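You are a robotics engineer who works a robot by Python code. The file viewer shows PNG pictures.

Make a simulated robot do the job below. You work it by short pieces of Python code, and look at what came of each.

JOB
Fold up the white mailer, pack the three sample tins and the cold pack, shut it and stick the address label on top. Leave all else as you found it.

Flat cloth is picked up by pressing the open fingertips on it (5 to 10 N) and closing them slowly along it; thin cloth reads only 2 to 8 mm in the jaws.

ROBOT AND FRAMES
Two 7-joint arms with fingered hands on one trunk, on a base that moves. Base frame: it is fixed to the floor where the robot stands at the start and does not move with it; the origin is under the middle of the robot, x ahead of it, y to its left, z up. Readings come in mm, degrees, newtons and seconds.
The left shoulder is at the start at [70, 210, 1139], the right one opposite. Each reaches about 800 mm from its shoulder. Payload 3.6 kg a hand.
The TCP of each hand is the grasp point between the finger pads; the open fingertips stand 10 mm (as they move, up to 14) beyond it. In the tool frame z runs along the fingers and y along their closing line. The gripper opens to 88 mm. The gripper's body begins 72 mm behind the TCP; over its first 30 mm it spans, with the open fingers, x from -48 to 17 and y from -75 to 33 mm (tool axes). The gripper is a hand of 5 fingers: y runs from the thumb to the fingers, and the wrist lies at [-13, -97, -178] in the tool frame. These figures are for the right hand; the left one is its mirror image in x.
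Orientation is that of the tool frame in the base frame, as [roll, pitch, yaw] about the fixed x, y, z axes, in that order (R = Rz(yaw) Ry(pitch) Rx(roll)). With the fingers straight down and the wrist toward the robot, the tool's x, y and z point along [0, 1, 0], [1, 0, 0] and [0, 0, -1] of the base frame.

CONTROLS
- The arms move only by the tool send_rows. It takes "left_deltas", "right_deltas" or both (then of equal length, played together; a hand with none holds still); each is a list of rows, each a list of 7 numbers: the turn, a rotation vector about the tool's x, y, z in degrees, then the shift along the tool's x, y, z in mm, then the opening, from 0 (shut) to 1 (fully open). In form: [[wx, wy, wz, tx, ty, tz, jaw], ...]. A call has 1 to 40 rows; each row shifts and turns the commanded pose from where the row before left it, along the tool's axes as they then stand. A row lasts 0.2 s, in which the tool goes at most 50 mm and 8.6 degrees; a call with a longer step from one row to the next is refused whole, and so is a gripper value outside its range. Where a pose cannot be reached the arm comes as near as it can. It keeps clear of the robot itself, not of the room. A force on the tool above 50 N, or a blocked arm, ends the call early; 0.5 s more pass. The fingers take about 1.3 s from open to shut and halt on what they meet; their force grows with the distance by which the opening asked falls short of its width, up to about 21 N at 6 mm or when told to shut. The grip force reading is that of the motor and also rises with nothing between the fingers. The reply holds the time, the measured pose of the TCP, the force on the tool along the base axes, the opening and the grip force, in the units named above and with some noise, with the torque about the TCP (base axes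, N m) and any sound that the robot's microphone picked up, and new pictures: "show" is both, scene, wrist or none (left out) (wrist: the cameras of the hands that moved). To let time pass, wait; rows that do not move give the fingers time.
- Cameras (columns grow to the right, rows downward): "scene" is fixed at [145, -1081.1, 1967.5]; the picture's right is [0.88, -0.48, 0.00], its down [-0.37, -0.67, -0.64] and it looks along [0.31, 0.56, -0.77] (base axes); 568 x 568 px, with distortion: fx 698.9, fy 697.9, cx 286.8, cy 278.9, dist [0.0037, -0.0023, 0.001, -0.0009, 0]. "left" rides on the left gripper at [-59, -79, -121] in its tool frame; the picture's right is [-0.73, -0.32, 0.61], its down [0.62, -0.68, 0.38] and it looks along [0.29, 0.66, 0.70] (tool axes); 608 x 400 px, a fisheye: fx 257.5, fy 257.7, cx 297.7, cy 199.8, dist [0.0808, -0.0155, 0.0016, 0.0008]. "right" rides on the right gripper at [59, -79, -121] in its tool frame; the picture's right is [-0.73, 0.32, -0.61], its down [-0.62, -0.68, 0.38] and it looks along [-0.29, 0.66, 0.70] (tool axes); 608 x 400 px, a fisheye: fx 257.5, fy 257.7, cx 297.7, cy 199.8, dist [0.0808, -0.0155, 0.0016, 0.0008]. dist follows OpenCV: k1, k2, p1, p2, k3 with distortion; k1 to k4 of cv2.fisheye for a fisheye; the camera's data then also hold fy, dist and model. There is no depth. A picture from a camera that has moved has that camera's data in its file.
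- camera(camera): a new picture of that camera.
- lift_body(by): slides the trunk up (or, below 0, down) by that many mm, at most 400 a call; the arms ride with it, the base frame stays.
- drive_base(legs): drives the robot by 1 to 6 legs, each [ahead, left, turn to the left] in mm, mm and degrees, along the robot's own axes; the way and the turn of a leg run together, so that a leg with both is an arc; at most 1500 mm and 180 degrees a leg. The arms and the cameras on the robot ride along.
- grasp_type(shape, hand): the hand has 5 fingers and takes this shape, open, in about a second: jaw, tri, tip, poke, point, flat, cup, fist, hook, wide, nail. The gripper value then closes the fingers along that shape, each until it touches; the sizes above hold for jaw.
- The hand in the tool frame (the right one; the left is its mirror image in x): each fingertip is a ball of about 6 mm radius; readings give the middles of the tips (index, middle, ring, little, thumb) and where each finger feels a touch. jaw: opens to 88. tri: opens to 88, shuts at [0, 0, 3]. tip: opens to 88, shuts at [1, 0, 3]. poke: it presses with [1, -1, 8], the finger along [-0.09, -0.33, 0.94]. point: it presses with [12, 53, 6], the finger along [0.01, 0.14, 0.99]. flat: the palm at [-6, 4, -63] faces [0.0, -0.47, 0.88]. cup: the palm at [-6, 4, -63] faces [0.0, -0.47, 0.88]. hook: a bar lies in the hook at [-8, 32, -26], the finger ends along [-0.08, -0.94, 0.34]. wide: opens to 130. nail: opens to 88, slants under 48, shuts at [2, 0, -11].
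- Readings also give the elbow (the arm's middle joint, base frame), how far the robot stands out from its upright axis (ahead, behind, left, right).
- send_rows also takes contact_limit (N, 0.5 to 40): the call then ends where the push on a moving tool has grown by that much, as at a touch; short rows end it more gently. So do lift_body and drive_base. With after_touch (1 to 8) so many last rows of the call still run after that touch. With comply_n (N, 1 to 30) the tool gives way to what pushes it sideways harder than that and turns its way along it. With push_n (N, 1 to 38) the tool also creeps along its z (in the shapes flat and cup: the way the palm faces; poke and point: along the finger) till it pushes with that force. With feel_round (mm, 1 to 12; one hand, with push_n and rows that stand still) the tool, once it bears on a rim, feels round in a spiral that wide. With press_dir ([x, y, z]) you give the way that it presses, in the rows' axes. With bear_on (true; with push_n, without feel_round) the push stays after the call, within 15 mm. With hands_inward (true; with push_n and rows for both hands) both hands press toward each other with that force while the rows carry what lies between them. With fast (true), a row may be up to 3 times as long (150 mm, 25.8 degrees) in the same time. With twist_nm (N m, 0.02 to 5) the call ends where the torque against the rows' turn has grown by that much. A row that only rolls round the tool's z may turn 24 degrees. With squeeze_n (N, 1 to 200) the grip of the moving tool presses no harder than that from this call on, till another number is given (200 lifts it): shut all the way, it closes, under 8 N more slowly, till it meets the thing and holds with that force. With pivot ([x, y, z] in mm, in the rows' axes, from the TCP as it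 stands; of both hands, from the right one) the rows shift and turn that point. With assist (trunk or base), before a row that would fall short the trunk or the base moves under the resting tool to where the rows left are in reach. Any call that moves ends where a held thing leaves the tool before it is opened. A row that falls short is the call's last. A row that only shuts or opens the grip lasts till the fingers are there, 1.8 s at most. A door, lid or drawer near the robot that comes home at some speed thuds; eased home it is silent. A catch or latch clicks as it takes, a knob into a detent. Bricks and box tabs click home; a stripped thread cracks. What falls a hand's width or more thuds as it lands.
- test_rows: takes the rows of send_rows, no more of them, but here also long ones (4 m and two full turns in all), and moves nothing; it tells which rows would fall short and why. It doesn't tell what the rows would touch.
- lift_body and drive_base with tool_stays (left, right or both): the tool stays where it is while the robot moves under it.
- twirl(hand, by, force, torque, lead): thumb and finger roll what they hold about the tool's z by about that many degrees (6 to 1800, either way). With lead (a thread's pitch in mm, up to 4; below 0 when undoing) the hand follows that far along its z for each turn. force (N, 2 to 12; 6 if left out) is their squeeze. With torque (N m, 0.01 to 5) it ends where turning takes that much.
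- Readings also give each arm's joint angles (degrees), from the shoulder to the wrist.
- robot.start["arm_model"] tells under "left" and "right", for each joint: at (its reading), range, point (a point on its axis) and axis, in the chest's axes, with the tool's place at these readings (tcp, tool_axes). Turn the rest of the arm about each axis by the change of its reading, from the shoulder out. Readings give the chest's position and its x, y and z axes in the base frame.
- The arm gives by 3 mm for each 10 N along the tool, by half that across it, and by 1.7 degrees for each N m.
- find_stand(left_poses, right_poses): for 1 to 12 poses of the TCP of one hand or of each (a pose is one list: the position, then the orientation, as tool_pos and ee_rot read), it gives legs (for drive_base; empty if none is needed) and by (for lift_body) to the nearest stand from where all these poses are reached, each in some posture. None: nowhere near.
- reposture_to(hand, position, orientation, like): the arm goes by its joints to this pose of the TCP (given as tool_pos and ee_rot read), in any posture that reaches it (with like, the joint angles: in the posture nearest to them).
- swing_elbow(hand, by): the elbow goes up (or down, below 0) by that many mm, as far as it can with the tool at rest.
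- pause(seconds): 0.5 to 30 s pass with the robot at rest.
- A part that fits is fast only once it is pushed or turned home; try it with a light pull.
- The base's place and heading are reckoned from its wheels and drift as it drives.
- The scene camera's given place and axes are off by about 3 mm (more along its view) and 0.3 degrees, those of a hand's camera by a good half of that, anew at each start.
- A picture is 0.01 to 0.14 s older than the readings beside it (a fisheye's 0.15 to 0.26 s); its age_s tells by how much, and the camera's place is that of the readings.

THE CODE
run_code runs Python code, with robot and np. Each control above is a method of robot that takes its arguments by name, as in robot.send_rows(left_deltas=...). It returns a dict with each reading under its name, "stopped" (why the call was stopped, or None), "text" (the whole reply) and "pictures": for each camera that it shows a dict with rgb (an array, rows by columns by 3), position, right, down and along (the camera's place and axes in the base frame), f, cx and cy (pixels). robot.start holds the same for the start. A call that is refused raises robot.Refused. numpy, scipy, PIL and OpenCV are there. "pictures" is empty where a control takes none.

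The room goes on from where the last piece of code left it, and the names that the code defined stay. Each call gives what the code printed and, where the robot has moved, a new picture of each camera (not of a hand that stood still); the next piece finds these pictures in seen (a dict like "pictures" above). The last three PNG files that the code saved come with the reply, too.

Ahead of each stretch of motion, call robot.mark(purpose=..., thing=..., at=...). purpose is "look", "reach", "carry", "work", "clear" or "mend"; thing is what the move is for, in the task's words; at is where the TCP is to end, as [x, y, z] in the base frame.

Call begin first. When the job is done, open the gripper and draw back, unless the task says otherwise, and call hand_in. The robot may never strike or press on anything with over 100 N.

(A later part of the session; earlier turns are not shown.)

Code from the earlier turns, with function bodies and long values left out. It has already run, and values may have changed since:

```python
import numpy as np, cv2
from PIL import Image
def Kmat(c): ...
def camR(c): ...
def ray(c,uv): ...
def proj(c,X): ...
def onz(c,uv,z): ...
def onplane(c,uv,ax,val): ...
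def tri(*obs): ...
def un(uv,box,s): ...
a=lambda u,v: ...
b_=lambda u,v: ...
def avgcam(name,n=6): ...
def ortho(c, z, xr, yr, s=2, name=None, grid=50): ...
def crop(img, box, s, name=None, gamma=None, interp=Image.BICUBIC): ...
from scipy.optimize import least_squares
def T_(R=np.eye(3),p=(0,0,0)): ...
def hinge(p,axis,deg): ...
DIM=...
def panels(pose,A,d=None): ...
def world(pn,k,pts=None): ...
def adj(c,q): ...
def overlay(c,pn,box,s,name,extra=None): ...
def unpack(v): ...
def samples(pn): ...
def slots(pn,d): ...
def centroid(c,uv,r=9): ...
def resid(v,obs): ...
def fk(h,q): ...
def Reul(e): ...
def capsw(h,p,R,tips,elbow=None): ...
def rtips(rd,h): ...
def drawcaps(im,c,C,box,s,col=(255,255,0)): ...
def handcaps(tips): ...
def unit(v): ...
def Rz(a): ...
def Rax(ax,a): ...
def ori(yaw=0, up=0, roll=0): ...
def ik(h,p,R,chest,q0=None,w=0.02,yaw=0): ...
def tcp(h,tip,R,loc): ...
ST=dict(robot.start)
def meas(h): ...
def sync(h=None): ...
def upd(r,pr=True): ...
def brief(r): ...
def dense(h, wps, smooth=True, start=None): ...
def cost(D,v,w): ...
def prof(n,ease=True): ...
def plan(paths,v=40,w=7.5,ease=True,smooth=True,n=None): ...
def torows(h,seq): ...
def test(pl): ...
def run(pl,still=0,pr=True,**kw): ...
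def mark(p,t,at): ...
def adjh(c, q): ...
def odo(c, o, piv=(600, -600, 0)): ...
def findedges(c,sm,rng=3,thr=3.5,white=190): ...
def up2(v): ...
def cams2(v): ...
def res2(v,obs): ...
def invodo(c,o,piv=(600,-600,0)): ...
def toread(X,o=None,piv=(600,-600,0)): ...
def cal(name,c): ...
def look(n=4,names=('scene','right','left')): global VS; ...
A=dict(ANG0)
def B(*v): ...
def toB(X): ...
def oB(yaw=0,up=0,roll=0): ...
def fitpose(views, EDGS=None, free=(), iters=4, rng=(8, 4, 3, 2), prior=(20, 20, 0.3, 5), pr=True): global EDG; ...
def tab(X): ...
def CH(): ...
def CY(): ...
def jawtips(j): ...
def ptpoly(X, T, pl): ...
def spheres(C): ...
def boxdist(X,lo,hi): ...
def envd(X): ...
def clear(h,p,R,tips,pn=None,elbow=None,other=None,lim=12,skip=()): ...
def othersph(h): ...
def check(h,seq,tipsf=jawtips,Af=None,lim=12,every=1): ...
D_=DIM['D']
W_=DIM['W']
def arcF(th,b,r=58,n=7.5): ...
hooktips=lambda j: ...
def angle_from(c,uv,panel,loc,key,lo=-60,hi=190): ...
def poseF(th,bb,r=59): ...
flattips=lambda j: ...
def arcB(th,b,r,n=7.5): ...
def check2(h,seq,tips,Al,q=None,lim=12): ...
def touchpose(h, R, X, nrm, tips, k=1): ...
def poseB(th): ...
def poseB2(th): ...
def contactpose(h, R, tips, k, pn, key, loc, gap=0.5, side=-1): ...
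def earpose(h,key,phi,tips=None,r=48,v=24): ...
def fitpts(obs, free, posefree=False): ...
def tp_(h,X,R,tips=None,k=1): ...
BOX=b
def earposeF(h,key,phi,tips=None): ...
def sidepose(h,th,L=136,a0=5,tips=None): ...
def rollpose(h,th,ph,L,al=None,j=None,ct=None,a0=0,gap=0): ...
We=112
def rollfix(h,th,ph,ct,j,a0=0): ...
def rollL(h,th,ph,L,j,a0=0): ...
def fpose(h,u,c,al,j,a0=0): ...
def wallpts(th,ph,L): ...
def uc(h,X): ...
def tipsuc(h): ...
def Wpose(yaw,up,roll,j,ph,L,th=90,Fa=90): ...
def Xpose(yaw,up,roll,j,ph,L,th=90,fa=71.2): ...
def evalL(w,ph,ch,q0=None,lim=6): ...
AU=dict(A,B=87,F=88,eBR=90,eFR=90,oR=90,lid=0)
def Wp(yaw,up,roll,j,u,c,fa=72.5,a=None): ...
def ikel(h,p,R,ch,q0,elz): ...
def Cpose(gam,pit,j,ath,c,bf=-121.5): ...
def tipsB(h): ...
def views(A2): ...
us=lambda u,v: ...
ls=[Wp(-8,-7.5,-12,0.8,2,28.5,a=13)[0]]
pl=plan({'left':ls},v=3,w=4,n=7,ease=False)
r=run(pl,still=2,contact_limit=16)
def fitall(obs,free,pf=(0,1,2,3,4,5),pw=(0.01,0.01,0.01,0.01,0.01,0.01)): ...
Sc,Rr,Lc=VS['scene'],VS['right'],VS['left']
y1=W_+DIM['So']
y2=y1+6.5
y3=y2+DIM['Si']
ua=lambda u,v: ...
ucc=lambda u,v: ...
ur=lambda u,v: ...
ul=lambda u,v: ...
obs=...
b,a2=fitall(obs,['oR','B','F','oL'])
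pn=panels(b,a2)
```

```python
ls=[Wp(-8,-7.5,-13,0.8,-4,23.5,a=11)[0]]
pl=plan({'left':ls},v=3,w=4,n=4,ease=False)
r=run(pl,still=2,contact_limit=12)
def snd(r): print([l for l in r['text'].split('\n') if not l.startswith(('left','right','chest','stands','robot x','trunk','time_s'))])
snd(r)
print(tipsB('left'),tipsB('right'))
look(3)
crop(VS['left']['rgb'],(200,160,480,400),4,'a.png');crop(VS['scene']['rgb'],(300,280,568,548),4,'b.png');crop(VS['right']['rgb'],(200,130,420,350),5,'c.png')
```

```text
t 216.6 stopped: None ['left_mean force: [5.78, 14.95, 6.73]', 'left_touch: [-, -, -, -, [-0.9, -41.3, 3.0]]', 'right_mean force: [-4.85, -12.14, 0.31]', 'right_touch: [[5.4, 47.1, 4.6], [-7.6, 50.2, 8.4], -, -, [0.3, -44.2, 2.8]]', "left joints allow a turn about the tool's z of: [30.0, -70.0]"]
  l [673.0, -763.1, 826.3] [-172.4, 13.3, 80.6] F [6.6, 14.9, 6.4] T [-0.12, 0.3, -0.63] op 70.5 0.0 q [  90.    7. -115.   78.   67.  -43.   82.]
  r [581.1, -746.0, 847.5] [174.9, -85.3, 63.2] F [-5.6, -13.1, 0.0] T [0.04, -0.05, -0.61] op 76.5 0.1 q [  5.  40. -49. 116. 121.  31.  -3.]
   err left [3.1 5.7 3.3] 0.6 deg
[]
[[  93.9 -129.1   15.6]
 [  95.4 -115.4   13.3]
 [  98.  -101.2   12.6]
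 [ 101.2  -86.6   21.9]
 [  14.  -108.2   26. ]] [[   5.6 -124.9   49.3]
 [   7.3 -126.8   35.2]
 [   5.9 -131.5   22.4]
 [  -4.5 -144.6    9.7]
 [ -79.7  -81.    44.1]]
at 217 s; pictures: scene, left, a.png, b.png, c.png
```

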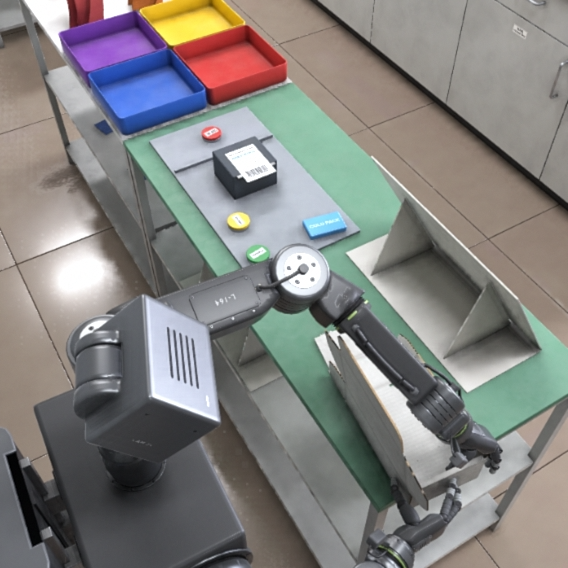

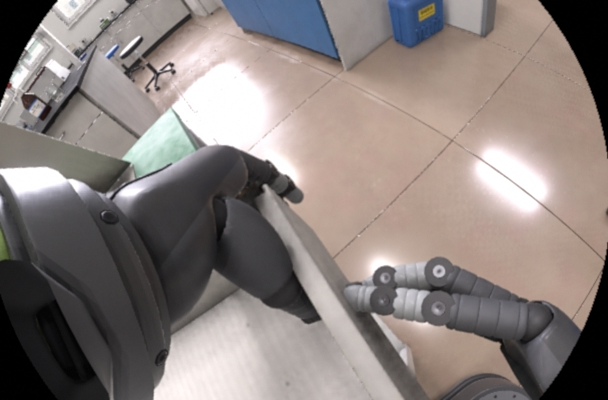

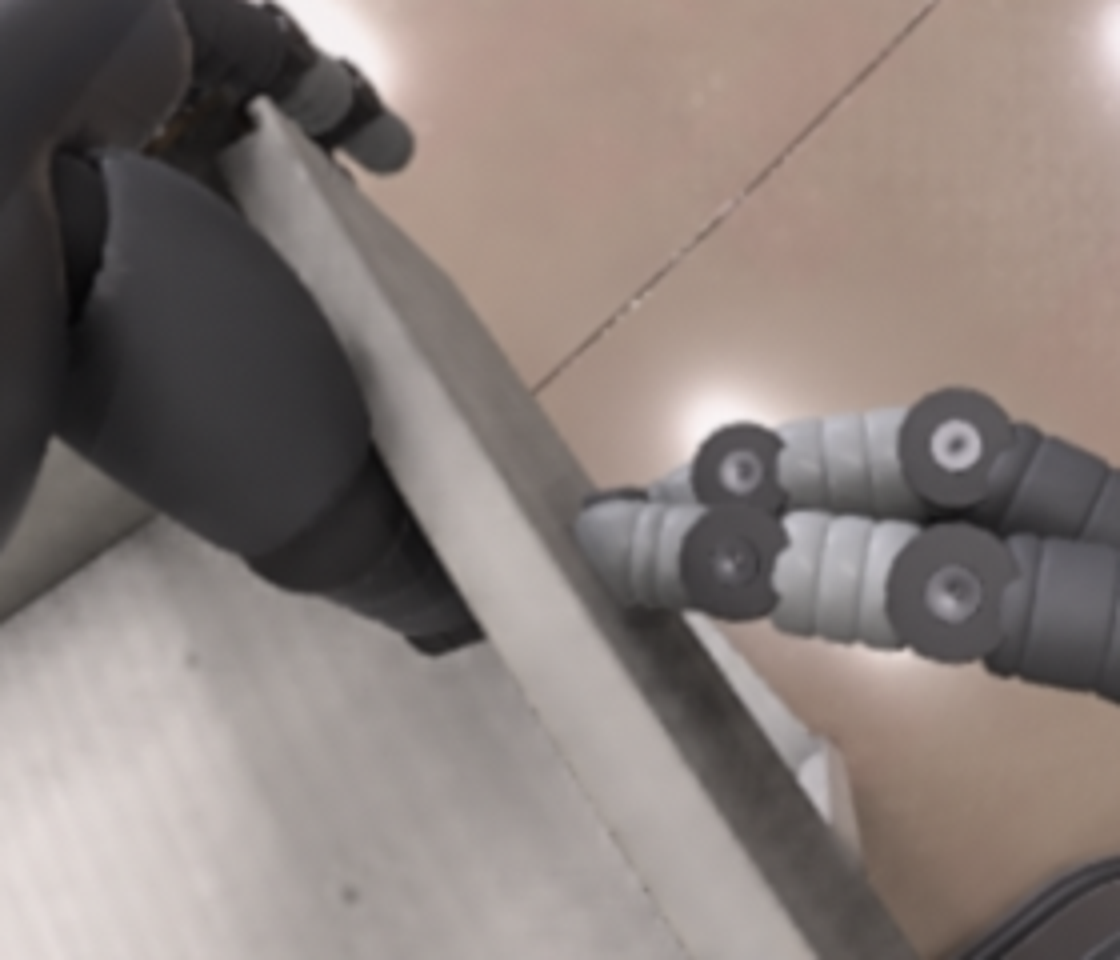

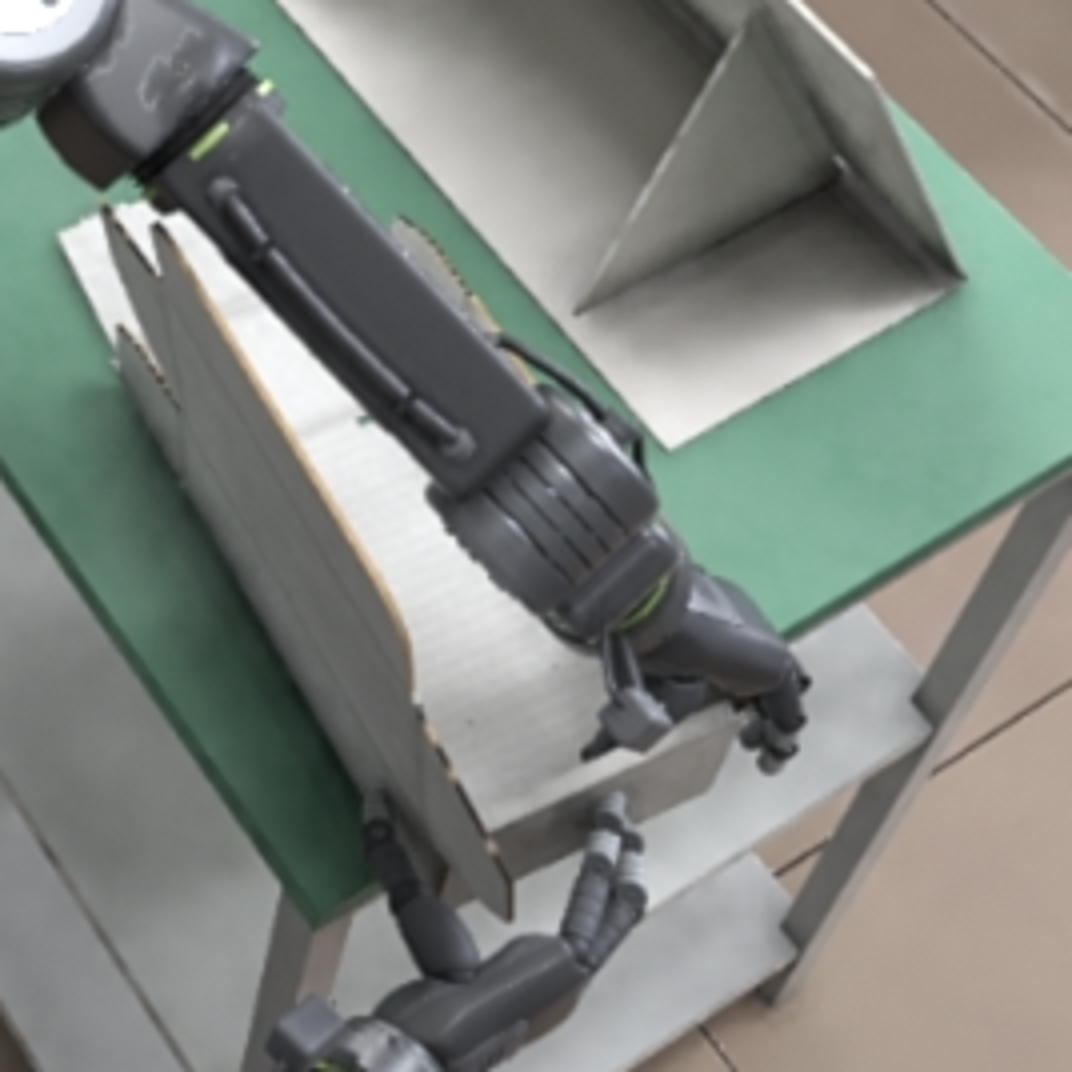

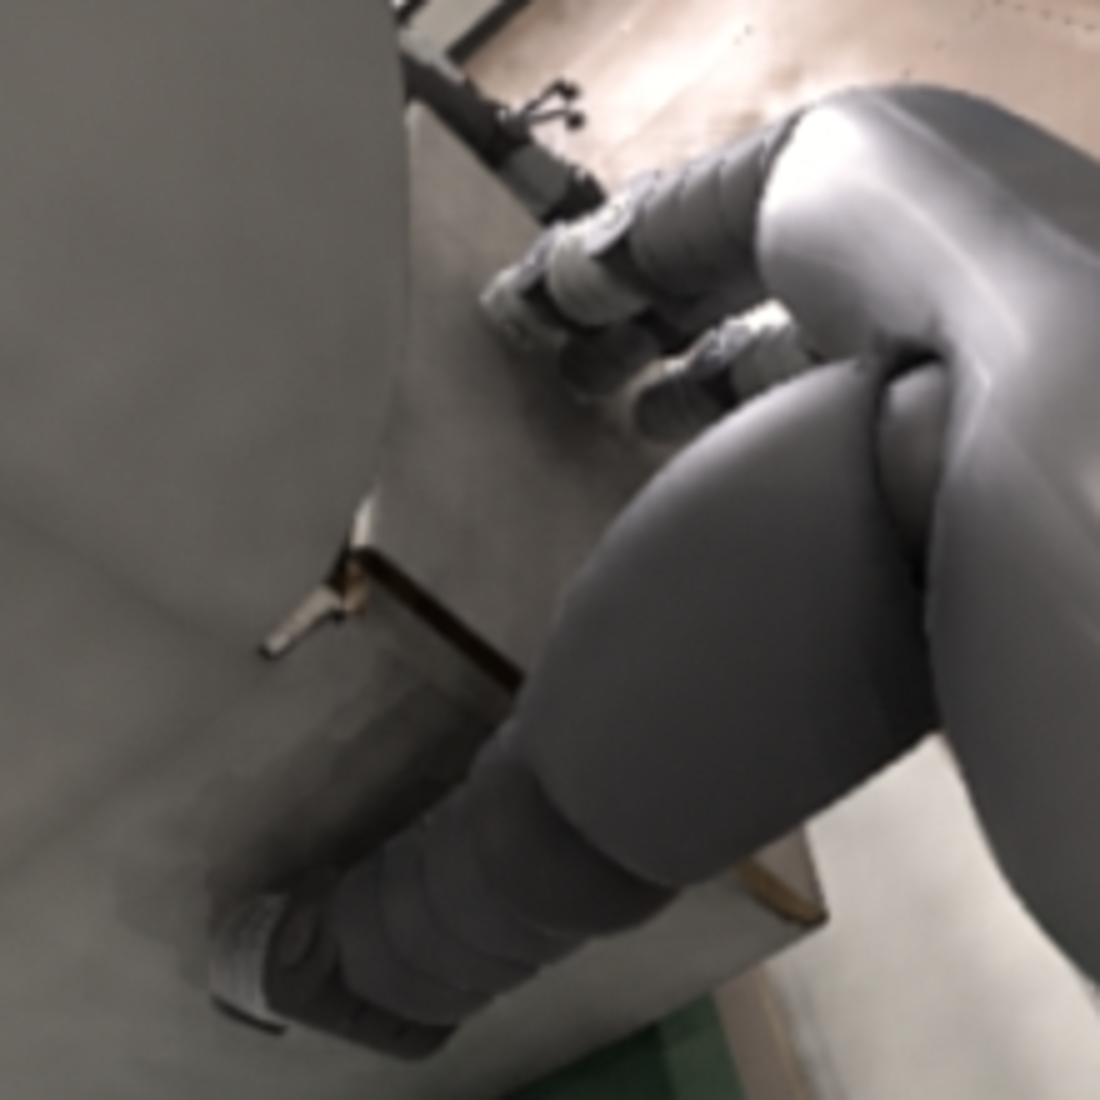

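```python
Lc=VS['left'];print(toB(Lc['position']) if 'position' in Lc else Lc.keys())
for nm,uv,c_ in [('tab a',(535,715),3),('tab b',(685,950),3),('spine in',(535,715),76),('spine in',(685,950),76),('spine out',(815,955),75),('spine out',(560,560),75),('outer bottom',(915,955),1),('outer bottom',(450,275),1)]:
    print(nm,np.round(toB(onz(Lc,ul(*uv),803+c_)),1))
im=VS['left']['rgb'][300:400,300:440].astype(float);lo,hi=np.percentile(im,[25,97]);Image.fromarray(np.clip((im-lo)/(hi-lo)*255,0,255).astype(np.uint8)).resize((1260,900),Image.BICUBIC).save('a.png')
print(ST['left_fingertips'])
```

```text
[ -10.4 -138.1  166.6]
tab a [  4.7 -97.    3. ]
tab b [-37.3 -95.9   3. ]
spine in [  -2.1 -115.3   76. ]
spine in [ -25.3 -114.7   76. ]
spine out [ -31.7 -122.8   75. ]
spine out [   7.9 -124.6   75. ]
outer bottom [ -57.4 -121.9    1. ]
outer bottom [  75.3 -126.6    1. ]
[[-5.1, 40.9, 3.7], [8.9, 40.6, 2.8], [23.0, 41.2, 0.1], [35.4, 41.0, -12.5], [3.6, -41.9, 1.9]]
at 217 s; pictures: a.png
```

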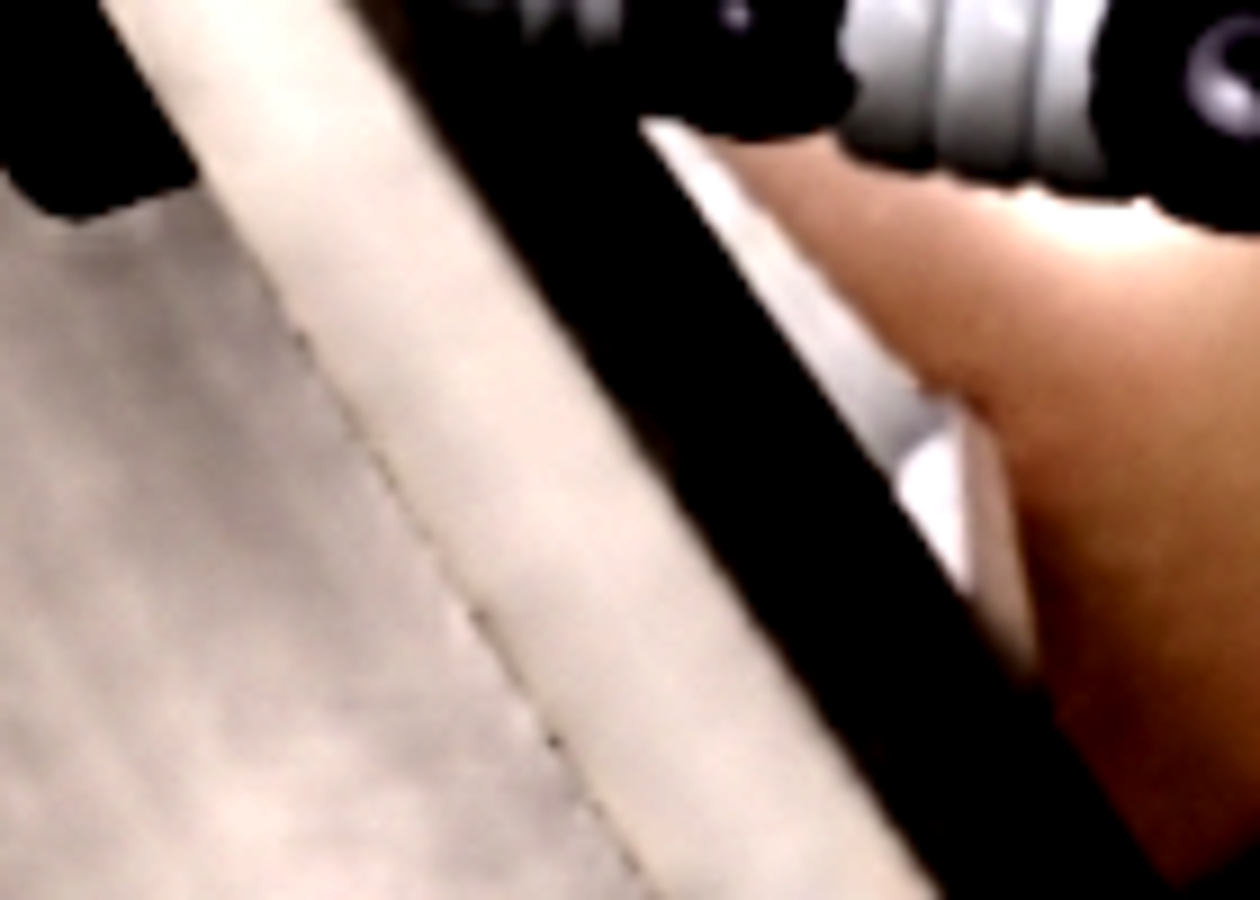

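```python
ls=[Wp(-8,-8,-12,0.8,17,30,a=13)[0]]
pl=plan({'left':ls},v=6,w=4,n=4,ease=False)
mark('work','right inner wall of the mailer',ls[0][0])
r=run(pl,still=2);snd(r)
print(tipsB('left'),tipsB('right'))
look(3)
crop(VS['left']['rgb'],(200,160,480,400),4,'a.png');crop(VS['scene']['rgb'],(300,280,568,548),4,'b.png');crop(VS['right']['rgb'],(200,130,420,350),5,'c.png')
```

```text
t 218.9 stopped: None ['left_mean force: [1.04, 4.19, -1.64]', 'left_touch: [-, -, -, -, [-8.2, -41.7, 3.5]]', 'right_mean force: [-0.96, -4.08, 1.67]', 'right_touch: [[5.2, 41.8, 7.4], -, -, -, [0.7, -46.8, 3.0]]', "left joints allow a turn about the tool's z of: [30.0, -70.0]"]
  l [673.0, -748.1, 829.3] [-172.3, 12.5, 80.9] F [0.0, 3.0, -2.1] T [0.01, -0.07, -0.14] op 69.8 0.1 q [  91.   10. -115.   80.   66.  -44.   82.]
  r [583.3, -741.7, 849.3] [175.2, -85.3, 63.9] F [0.8, -3.0, 1.7] T [-0.02, -0.05, -0.13] op 77.5 0.0 q [  6.  40. -49. 116. 121.  30.  -3.]
   err left [ 0.1 -0.2  0.2] 0.8 deg
[]
[[  93.3 -113.8   18.5]
 [  94.7 -100.    16.4]
 [  97.2  -85.9   15.8]
 [ 100.3  -71.3   25.4]
 [  12.1  -99.7   30.9]] [[   4.8 -116.8   51.4]
 [   9.  -121.3   36.6]
 [   8.4 -126.3   24.1]
 [  -1.9 -139.6   11.4]
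 [ -79.1  -76.8   45.9]]
at 219 s; pictures: scene, right, left, a.png, b.png, c.png
```

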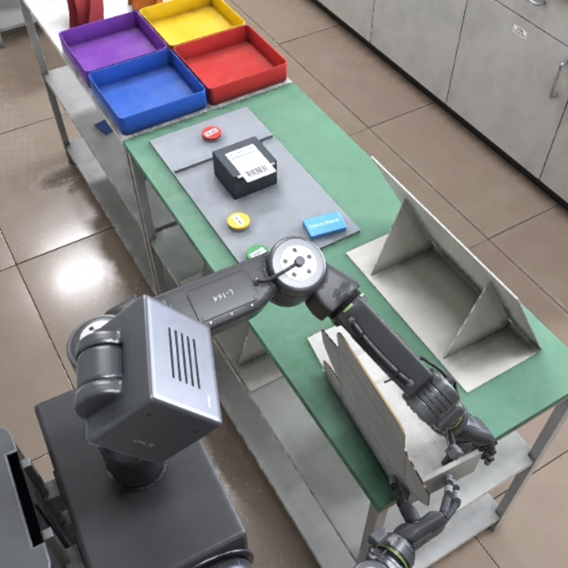

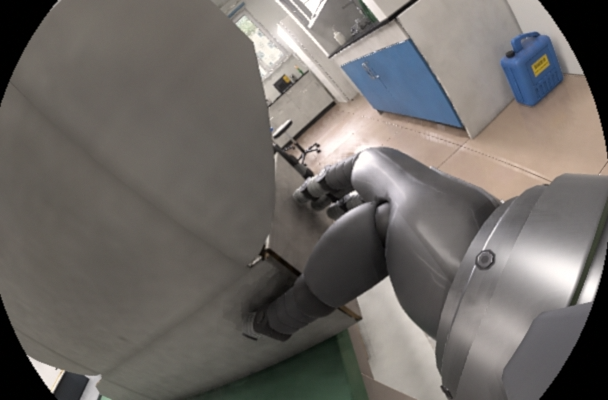

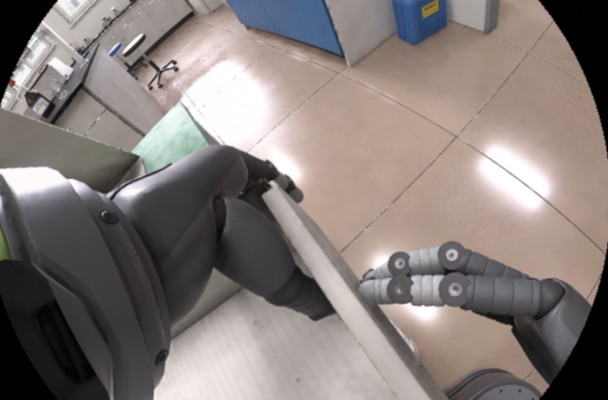

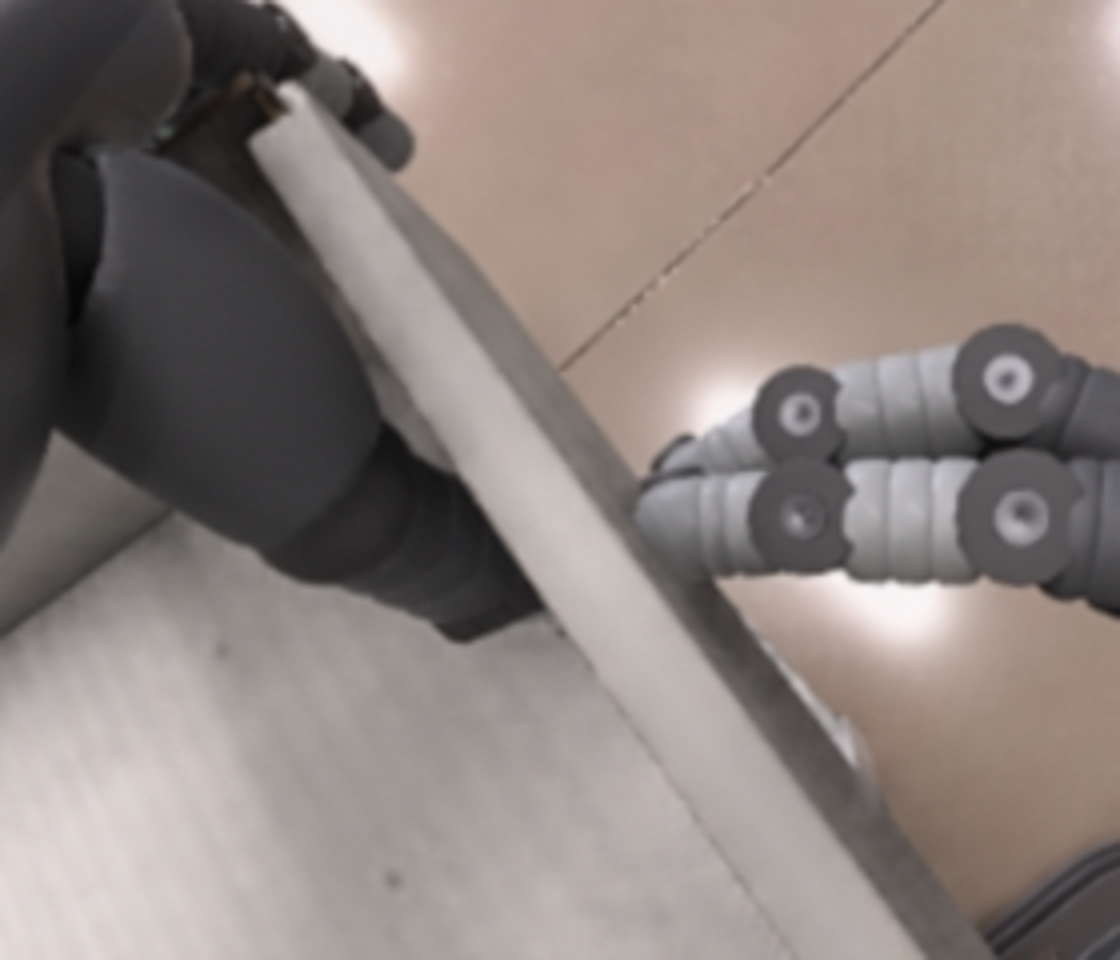

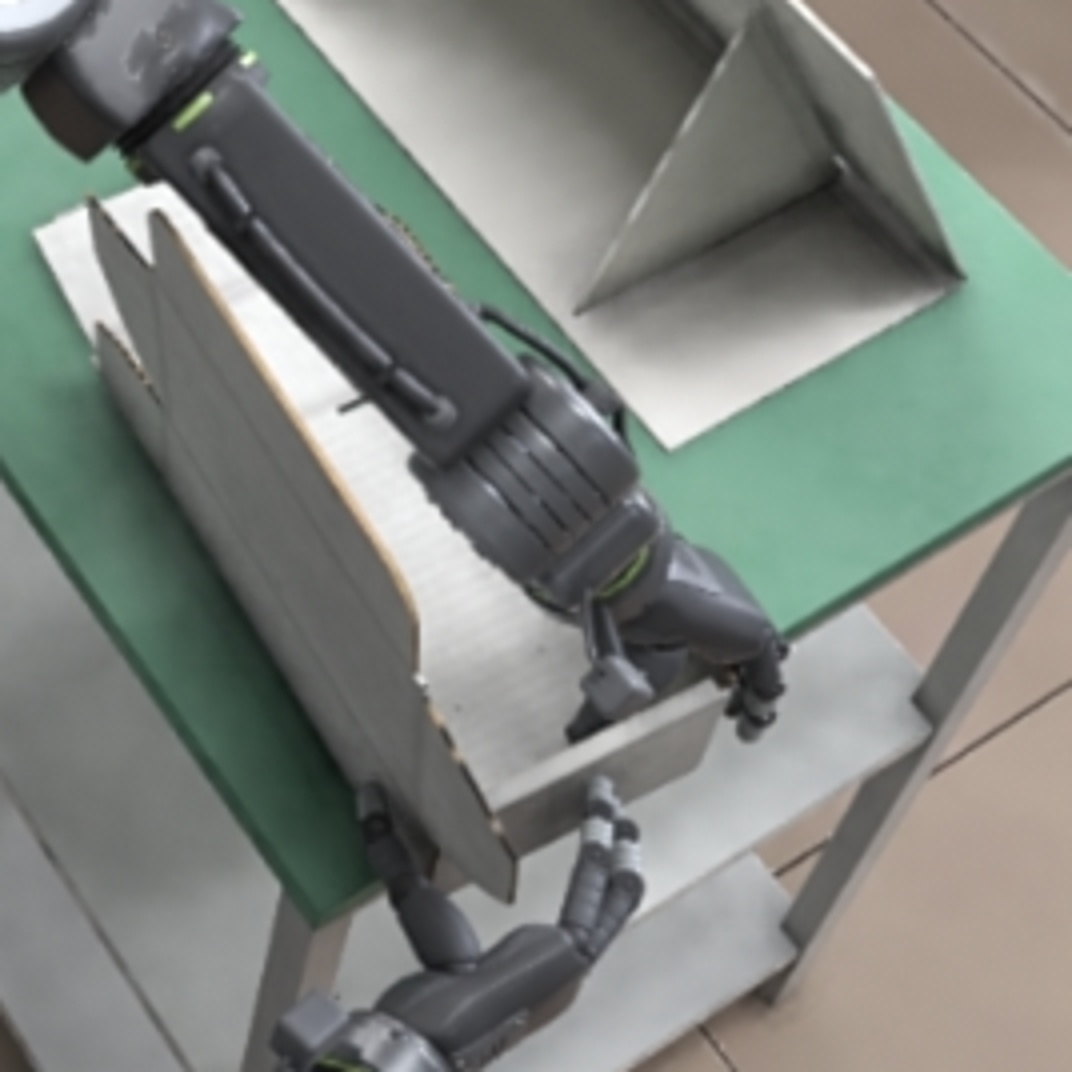

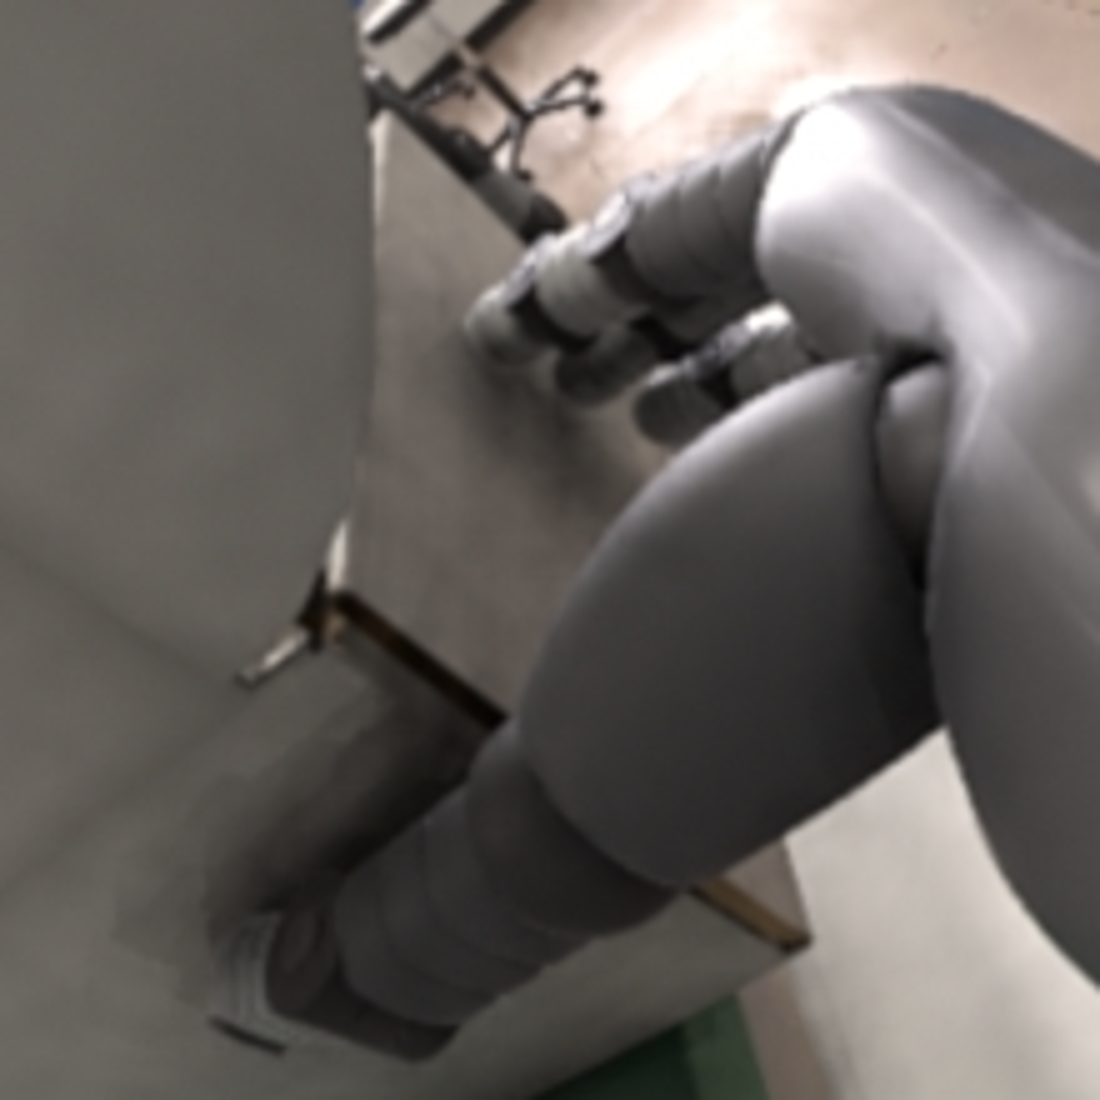

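```python
ls=[Wp(-8,-8,-12,0.8,30,31,a=13)[0]]
pl=plan({'left':ls},v=6,w=4,n=3,ease=False)
r=run(pl,still=2);snd(r)
print(tipsB('left'),tipsB('right'))
look(3)
crop(VS['left']['rgb'],(200,160,480,400),4,'a.png');crop(VS['scene']['rgb'],(300,280,568,548),4,'b.png')
```

```text
t 222.6 stopped: None ['left_mean force: [-0.16, -0.2, -0.1]', 'right_mean force: [0.14, -0.44, 0.05]', "left joints allow a turn about the tool's z of: [30.0, -70.0]"]
  l [674.6, -736.1, 830.6] [-172.1, 12.6, 81.1] F [-0.1, -0.3, -0.6] T [0.01, 0.0, -0.05] op 71.1 0.1 q [  91.   12. -115.   82.   66.  -44.   82.]
  r [582.8, -741.2, 848.4] [176.5, -85.2, 63.0] F [-0.1, -0.1, 0.6] T [0.01, 0.03, 0.04] op 87.0 0.0 q [  6.  40. -49. 115. 122.  30.  -3.]
   err left [ 1.1 -1.2  0.5] 0.8 deg
[]
[[  94.3 -101.7   19.6]
 [  95.7  -87.9   17.5]
 [  98.2  -73.7   17. ]
 [ 101.3  -59.2   26.5]
 [  13.7  -85.3   30.5]] [[   6.1 -118.2   50.6]
 [  10.4 -120.3   34.6]
 [   8.  -125.5   23.2]
 [  -2.2 -139.    10.5]
 [ -80.3  -75.9   45.1]]
at 223 s; pictures: scene, right, left, a.png, b.png
```

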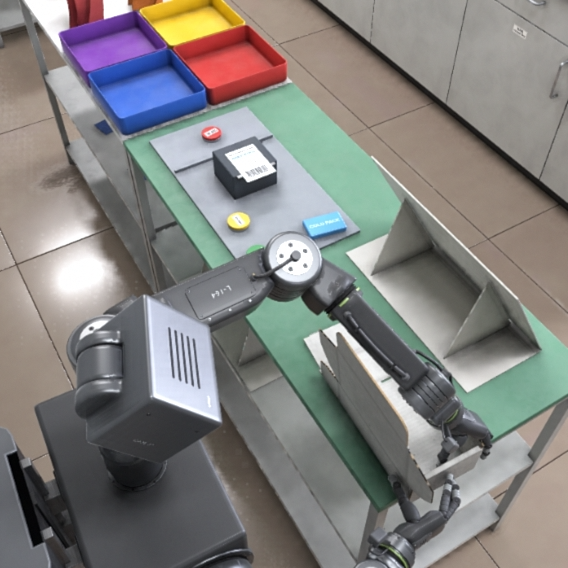

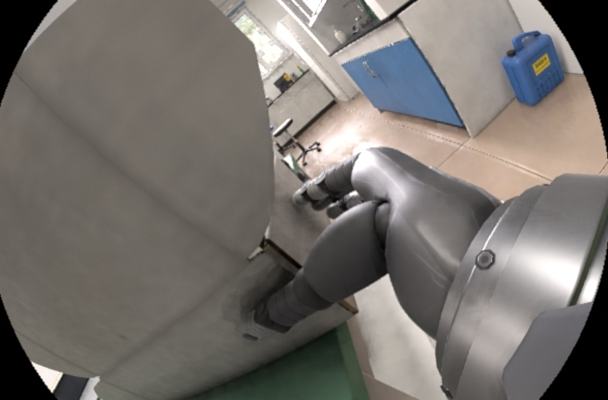

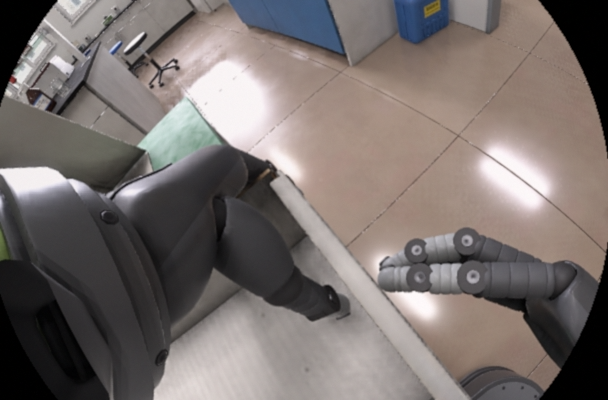

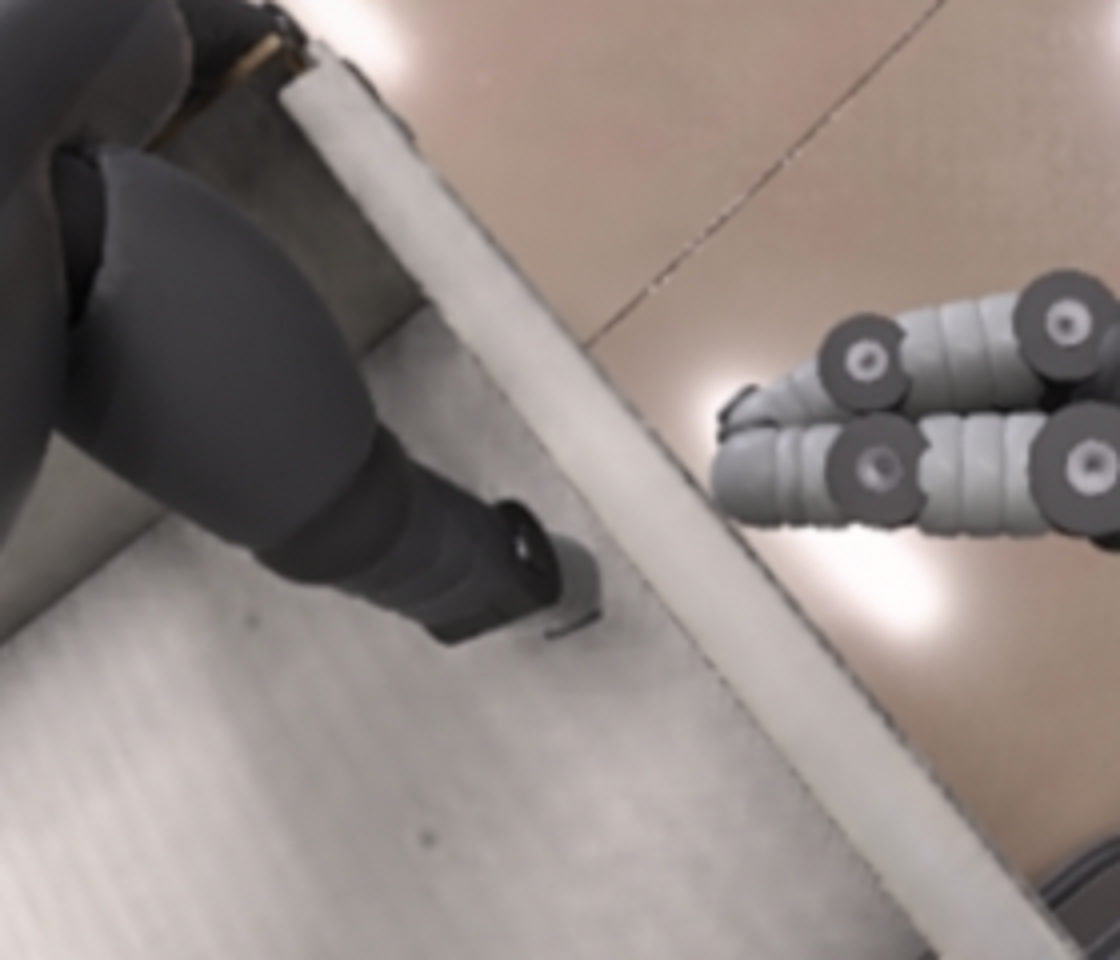

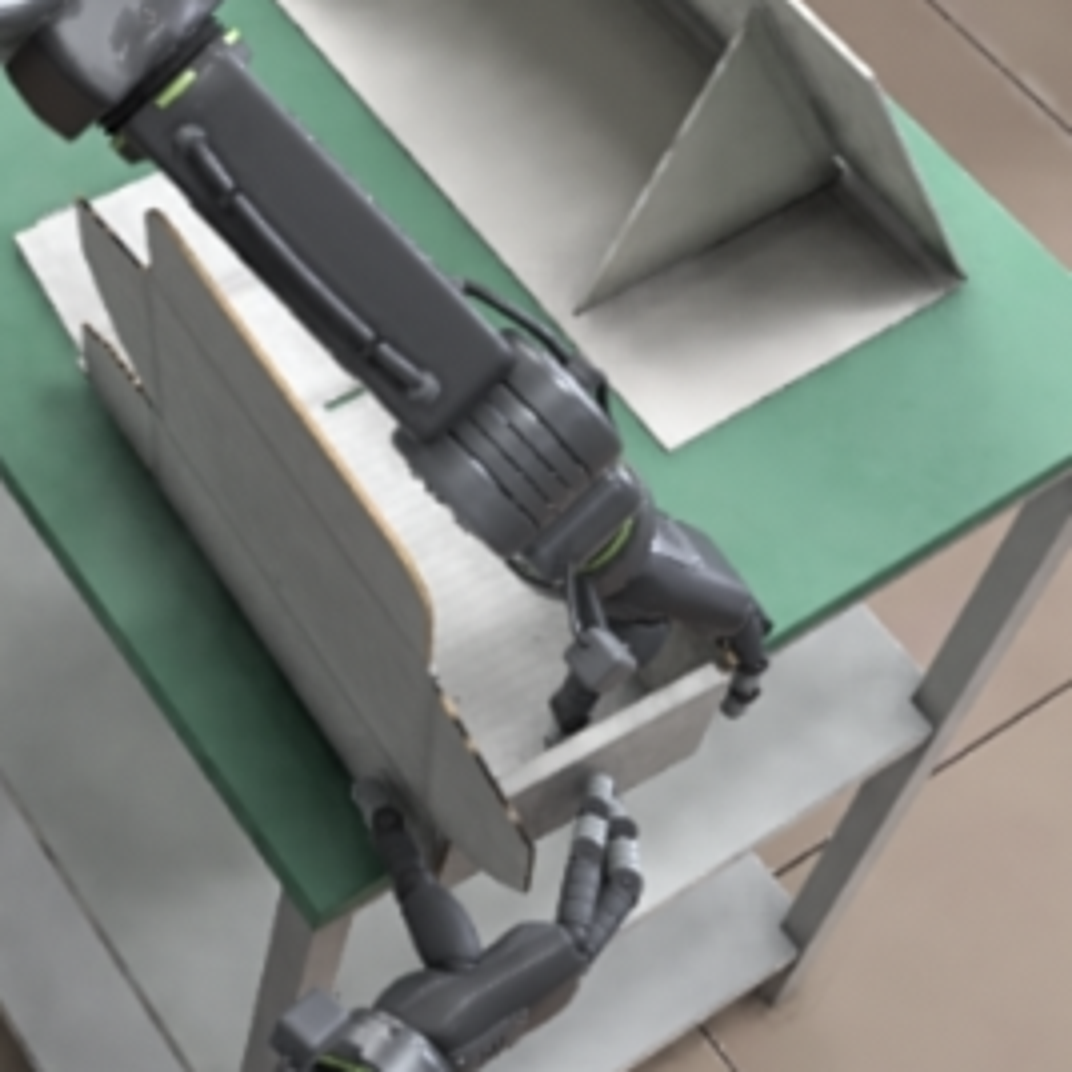

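```python
import inspect
look(4)
from PIL import Image
for k in VS: print(k, type(VS[k]), list(VS[k].keys()) if isinstance(VS[k],dict) else '')
A2=dict(AU); A2.update(B=86,F=85,oR=90,sR=85,iR=95)
views(A2)
print(tipsB('left')); print(tipsB('right'))
print(ST.keys())
```

```text
scene <class 'dict'> ['position', 'right', 'down', 'along', 'f', 'cx', 'cy', 'fy', 'dist', 'model', 'age_s', 'rgb']
right <class 'dict'> ['position', 'right', 'down', 'along', 'f', 'cx', 'cy', 'fy', 'dist', 'model', 'age_s', 'rgb']
left <class 'dict'> ['position', 'right', 'down', 'along', 'f', 'cx', 'cy', 'fy', 'dist', 'model', 'age_s', 'rgb']
[[  94.3 -101.7   19.6]
 [  95.7  -87.9   17.5]
 [  98.2  -73.7   17. ]
 [ 101.3  -59.2   26.5]
 [  13.7  -85.3   30.5]]
[[   6.1 -118.2   50.6]
 [  10.4 -120.3   34.6]
 [   8.  -125.5   23.2]
 [  -2.2 -139.    10.5]
 [ -80.3  -75.9   45.1]]
dict_keys(['stopped', 'text', 'time_s', 'left_tool_pos', 'left_ee_rot', 'left_force', 'left_torque', 'left_opening', 'left_finger_force', 'left_shape', 'left_fingertips', 'left_joint angles', 'left_elbow', 'right_tool_pos', 'right_ee_rot', 'right_force', 'right_torque', 'right_opening', 'right_finger_force', 'right_shape', 'right_fingertips', 'right_joint angles', 'right_elbow', 'trunk travel left (down, up)', 'robot x, y, heading', 'stands out', 'chest position', 'chest axes', 'pictures', 'arm_model', "left joints allow a turn about the tool's z of", "right joints allow a turn about the tool's z of", 'left_mean force', 'left_touch', 'right_mean force', 'right_touch', 'left_still pressing with'])
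at 223 s; pictures: a.png, b.png, c.png
```

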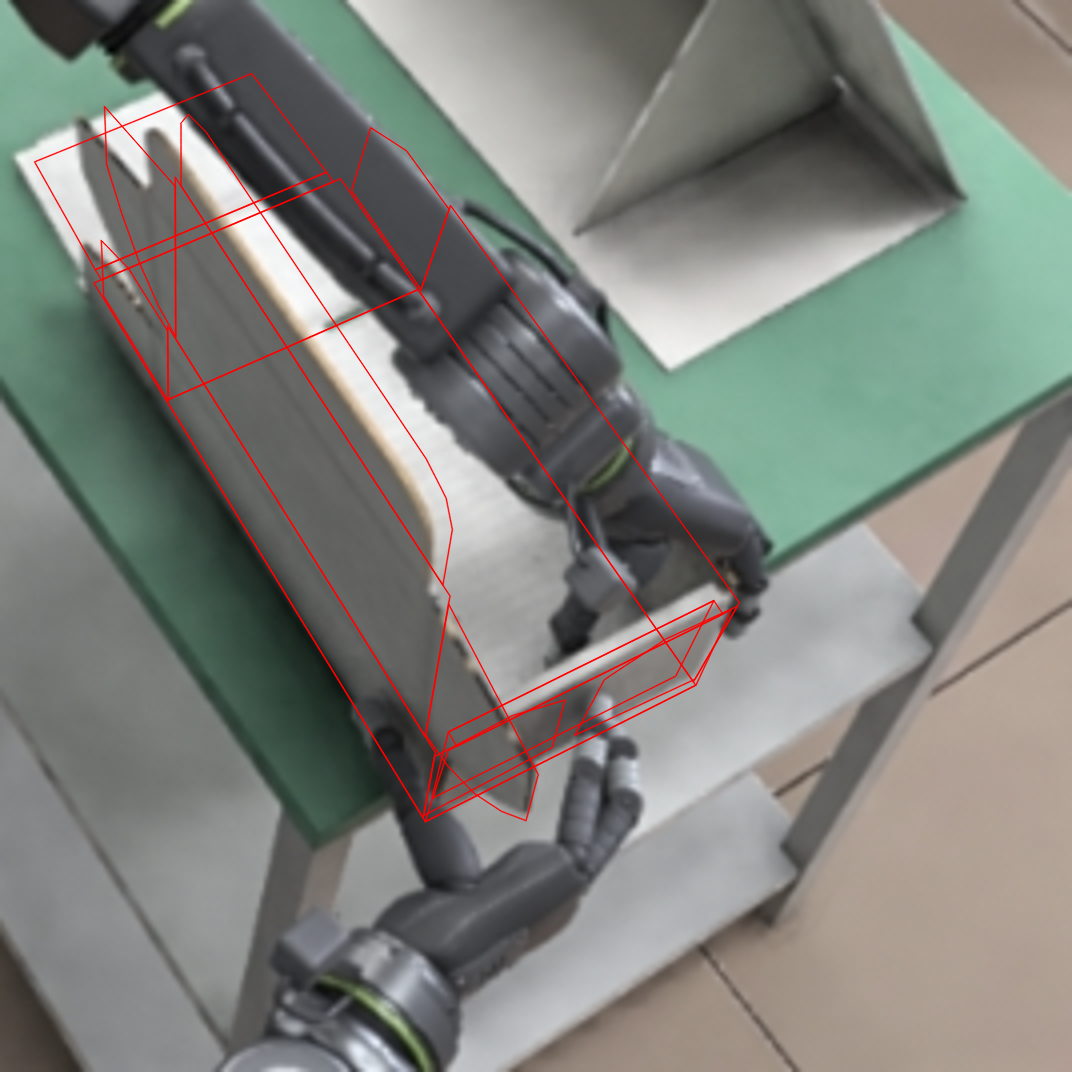

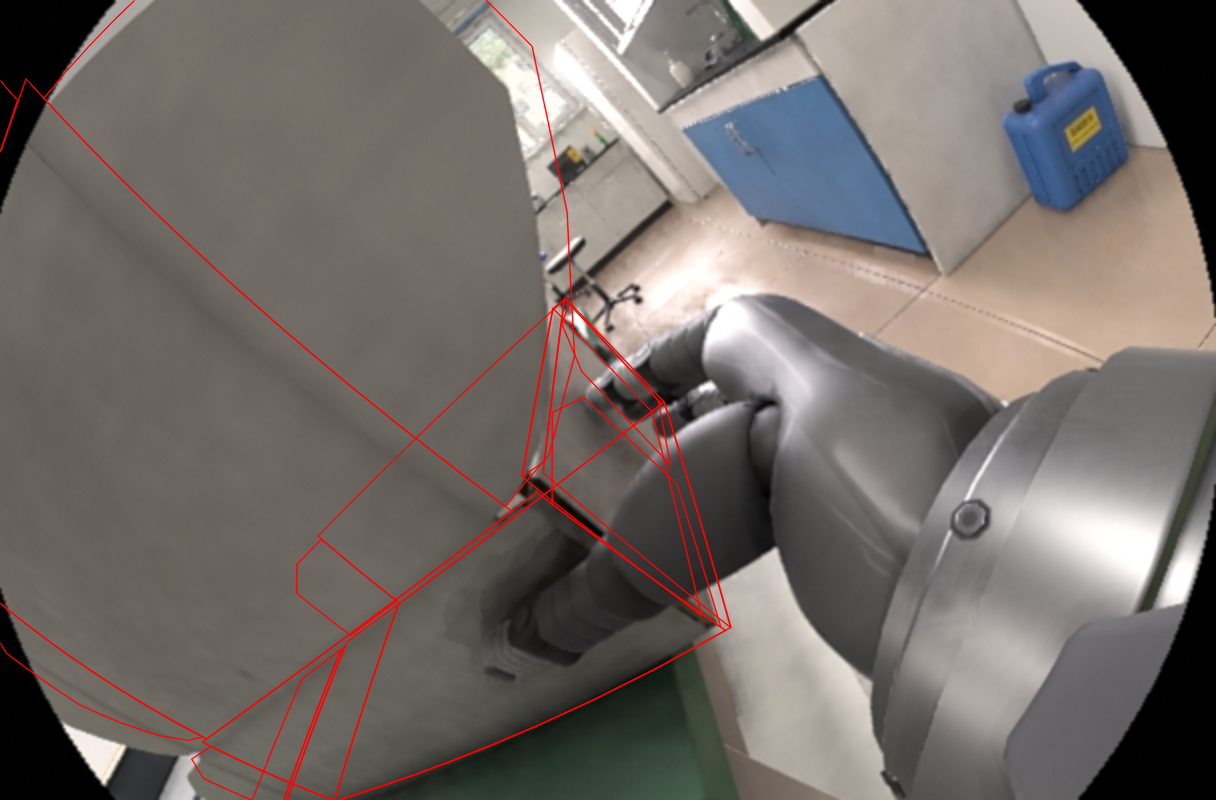

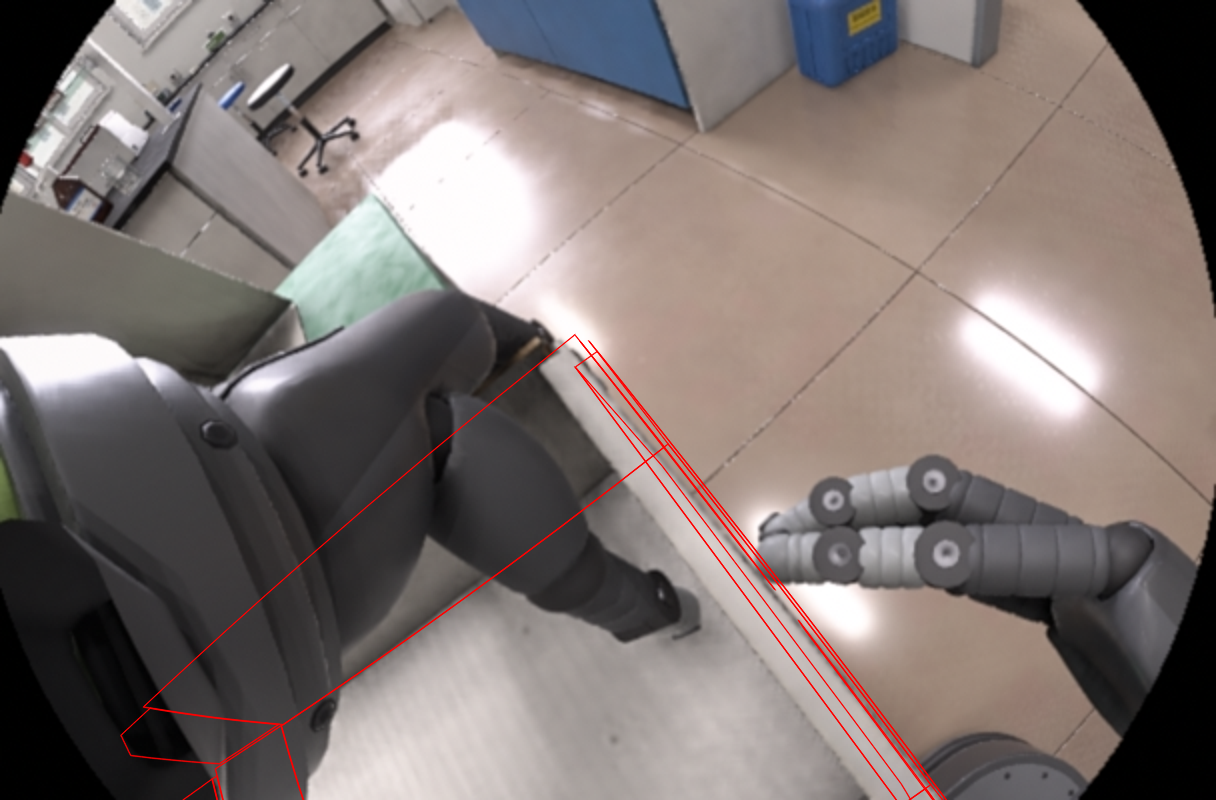

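```python
import cv2
def save(cam,box,s,name,gamma=None):
    return crop(VS[cam]['rgb'],box,s,name,gamma)
print(VS['scene']['rgb'].shape, VS['scene']['rgb'].dtype)
P=[proj(VS['scene'],B(*v)) for v in [(70,-114,0),(-70,-114,0),(-70,114,0),(70,260,0)]]
print(P)
save('scene',(240,250,440,450),5,'a.png')
save('left',(220,130,560,400),4,'b.png')
save('right',(180,100,480,400),4,'c.png')
```

```text
(568, 568, 3) uint8
[array([[473.6, 470.9]]), array([[405.9, 505. ]]), array([[341. , 399.5]]), array([[366.1, 317.9]])]
at 223 s; pictures: a.png, b.png, c.png
```

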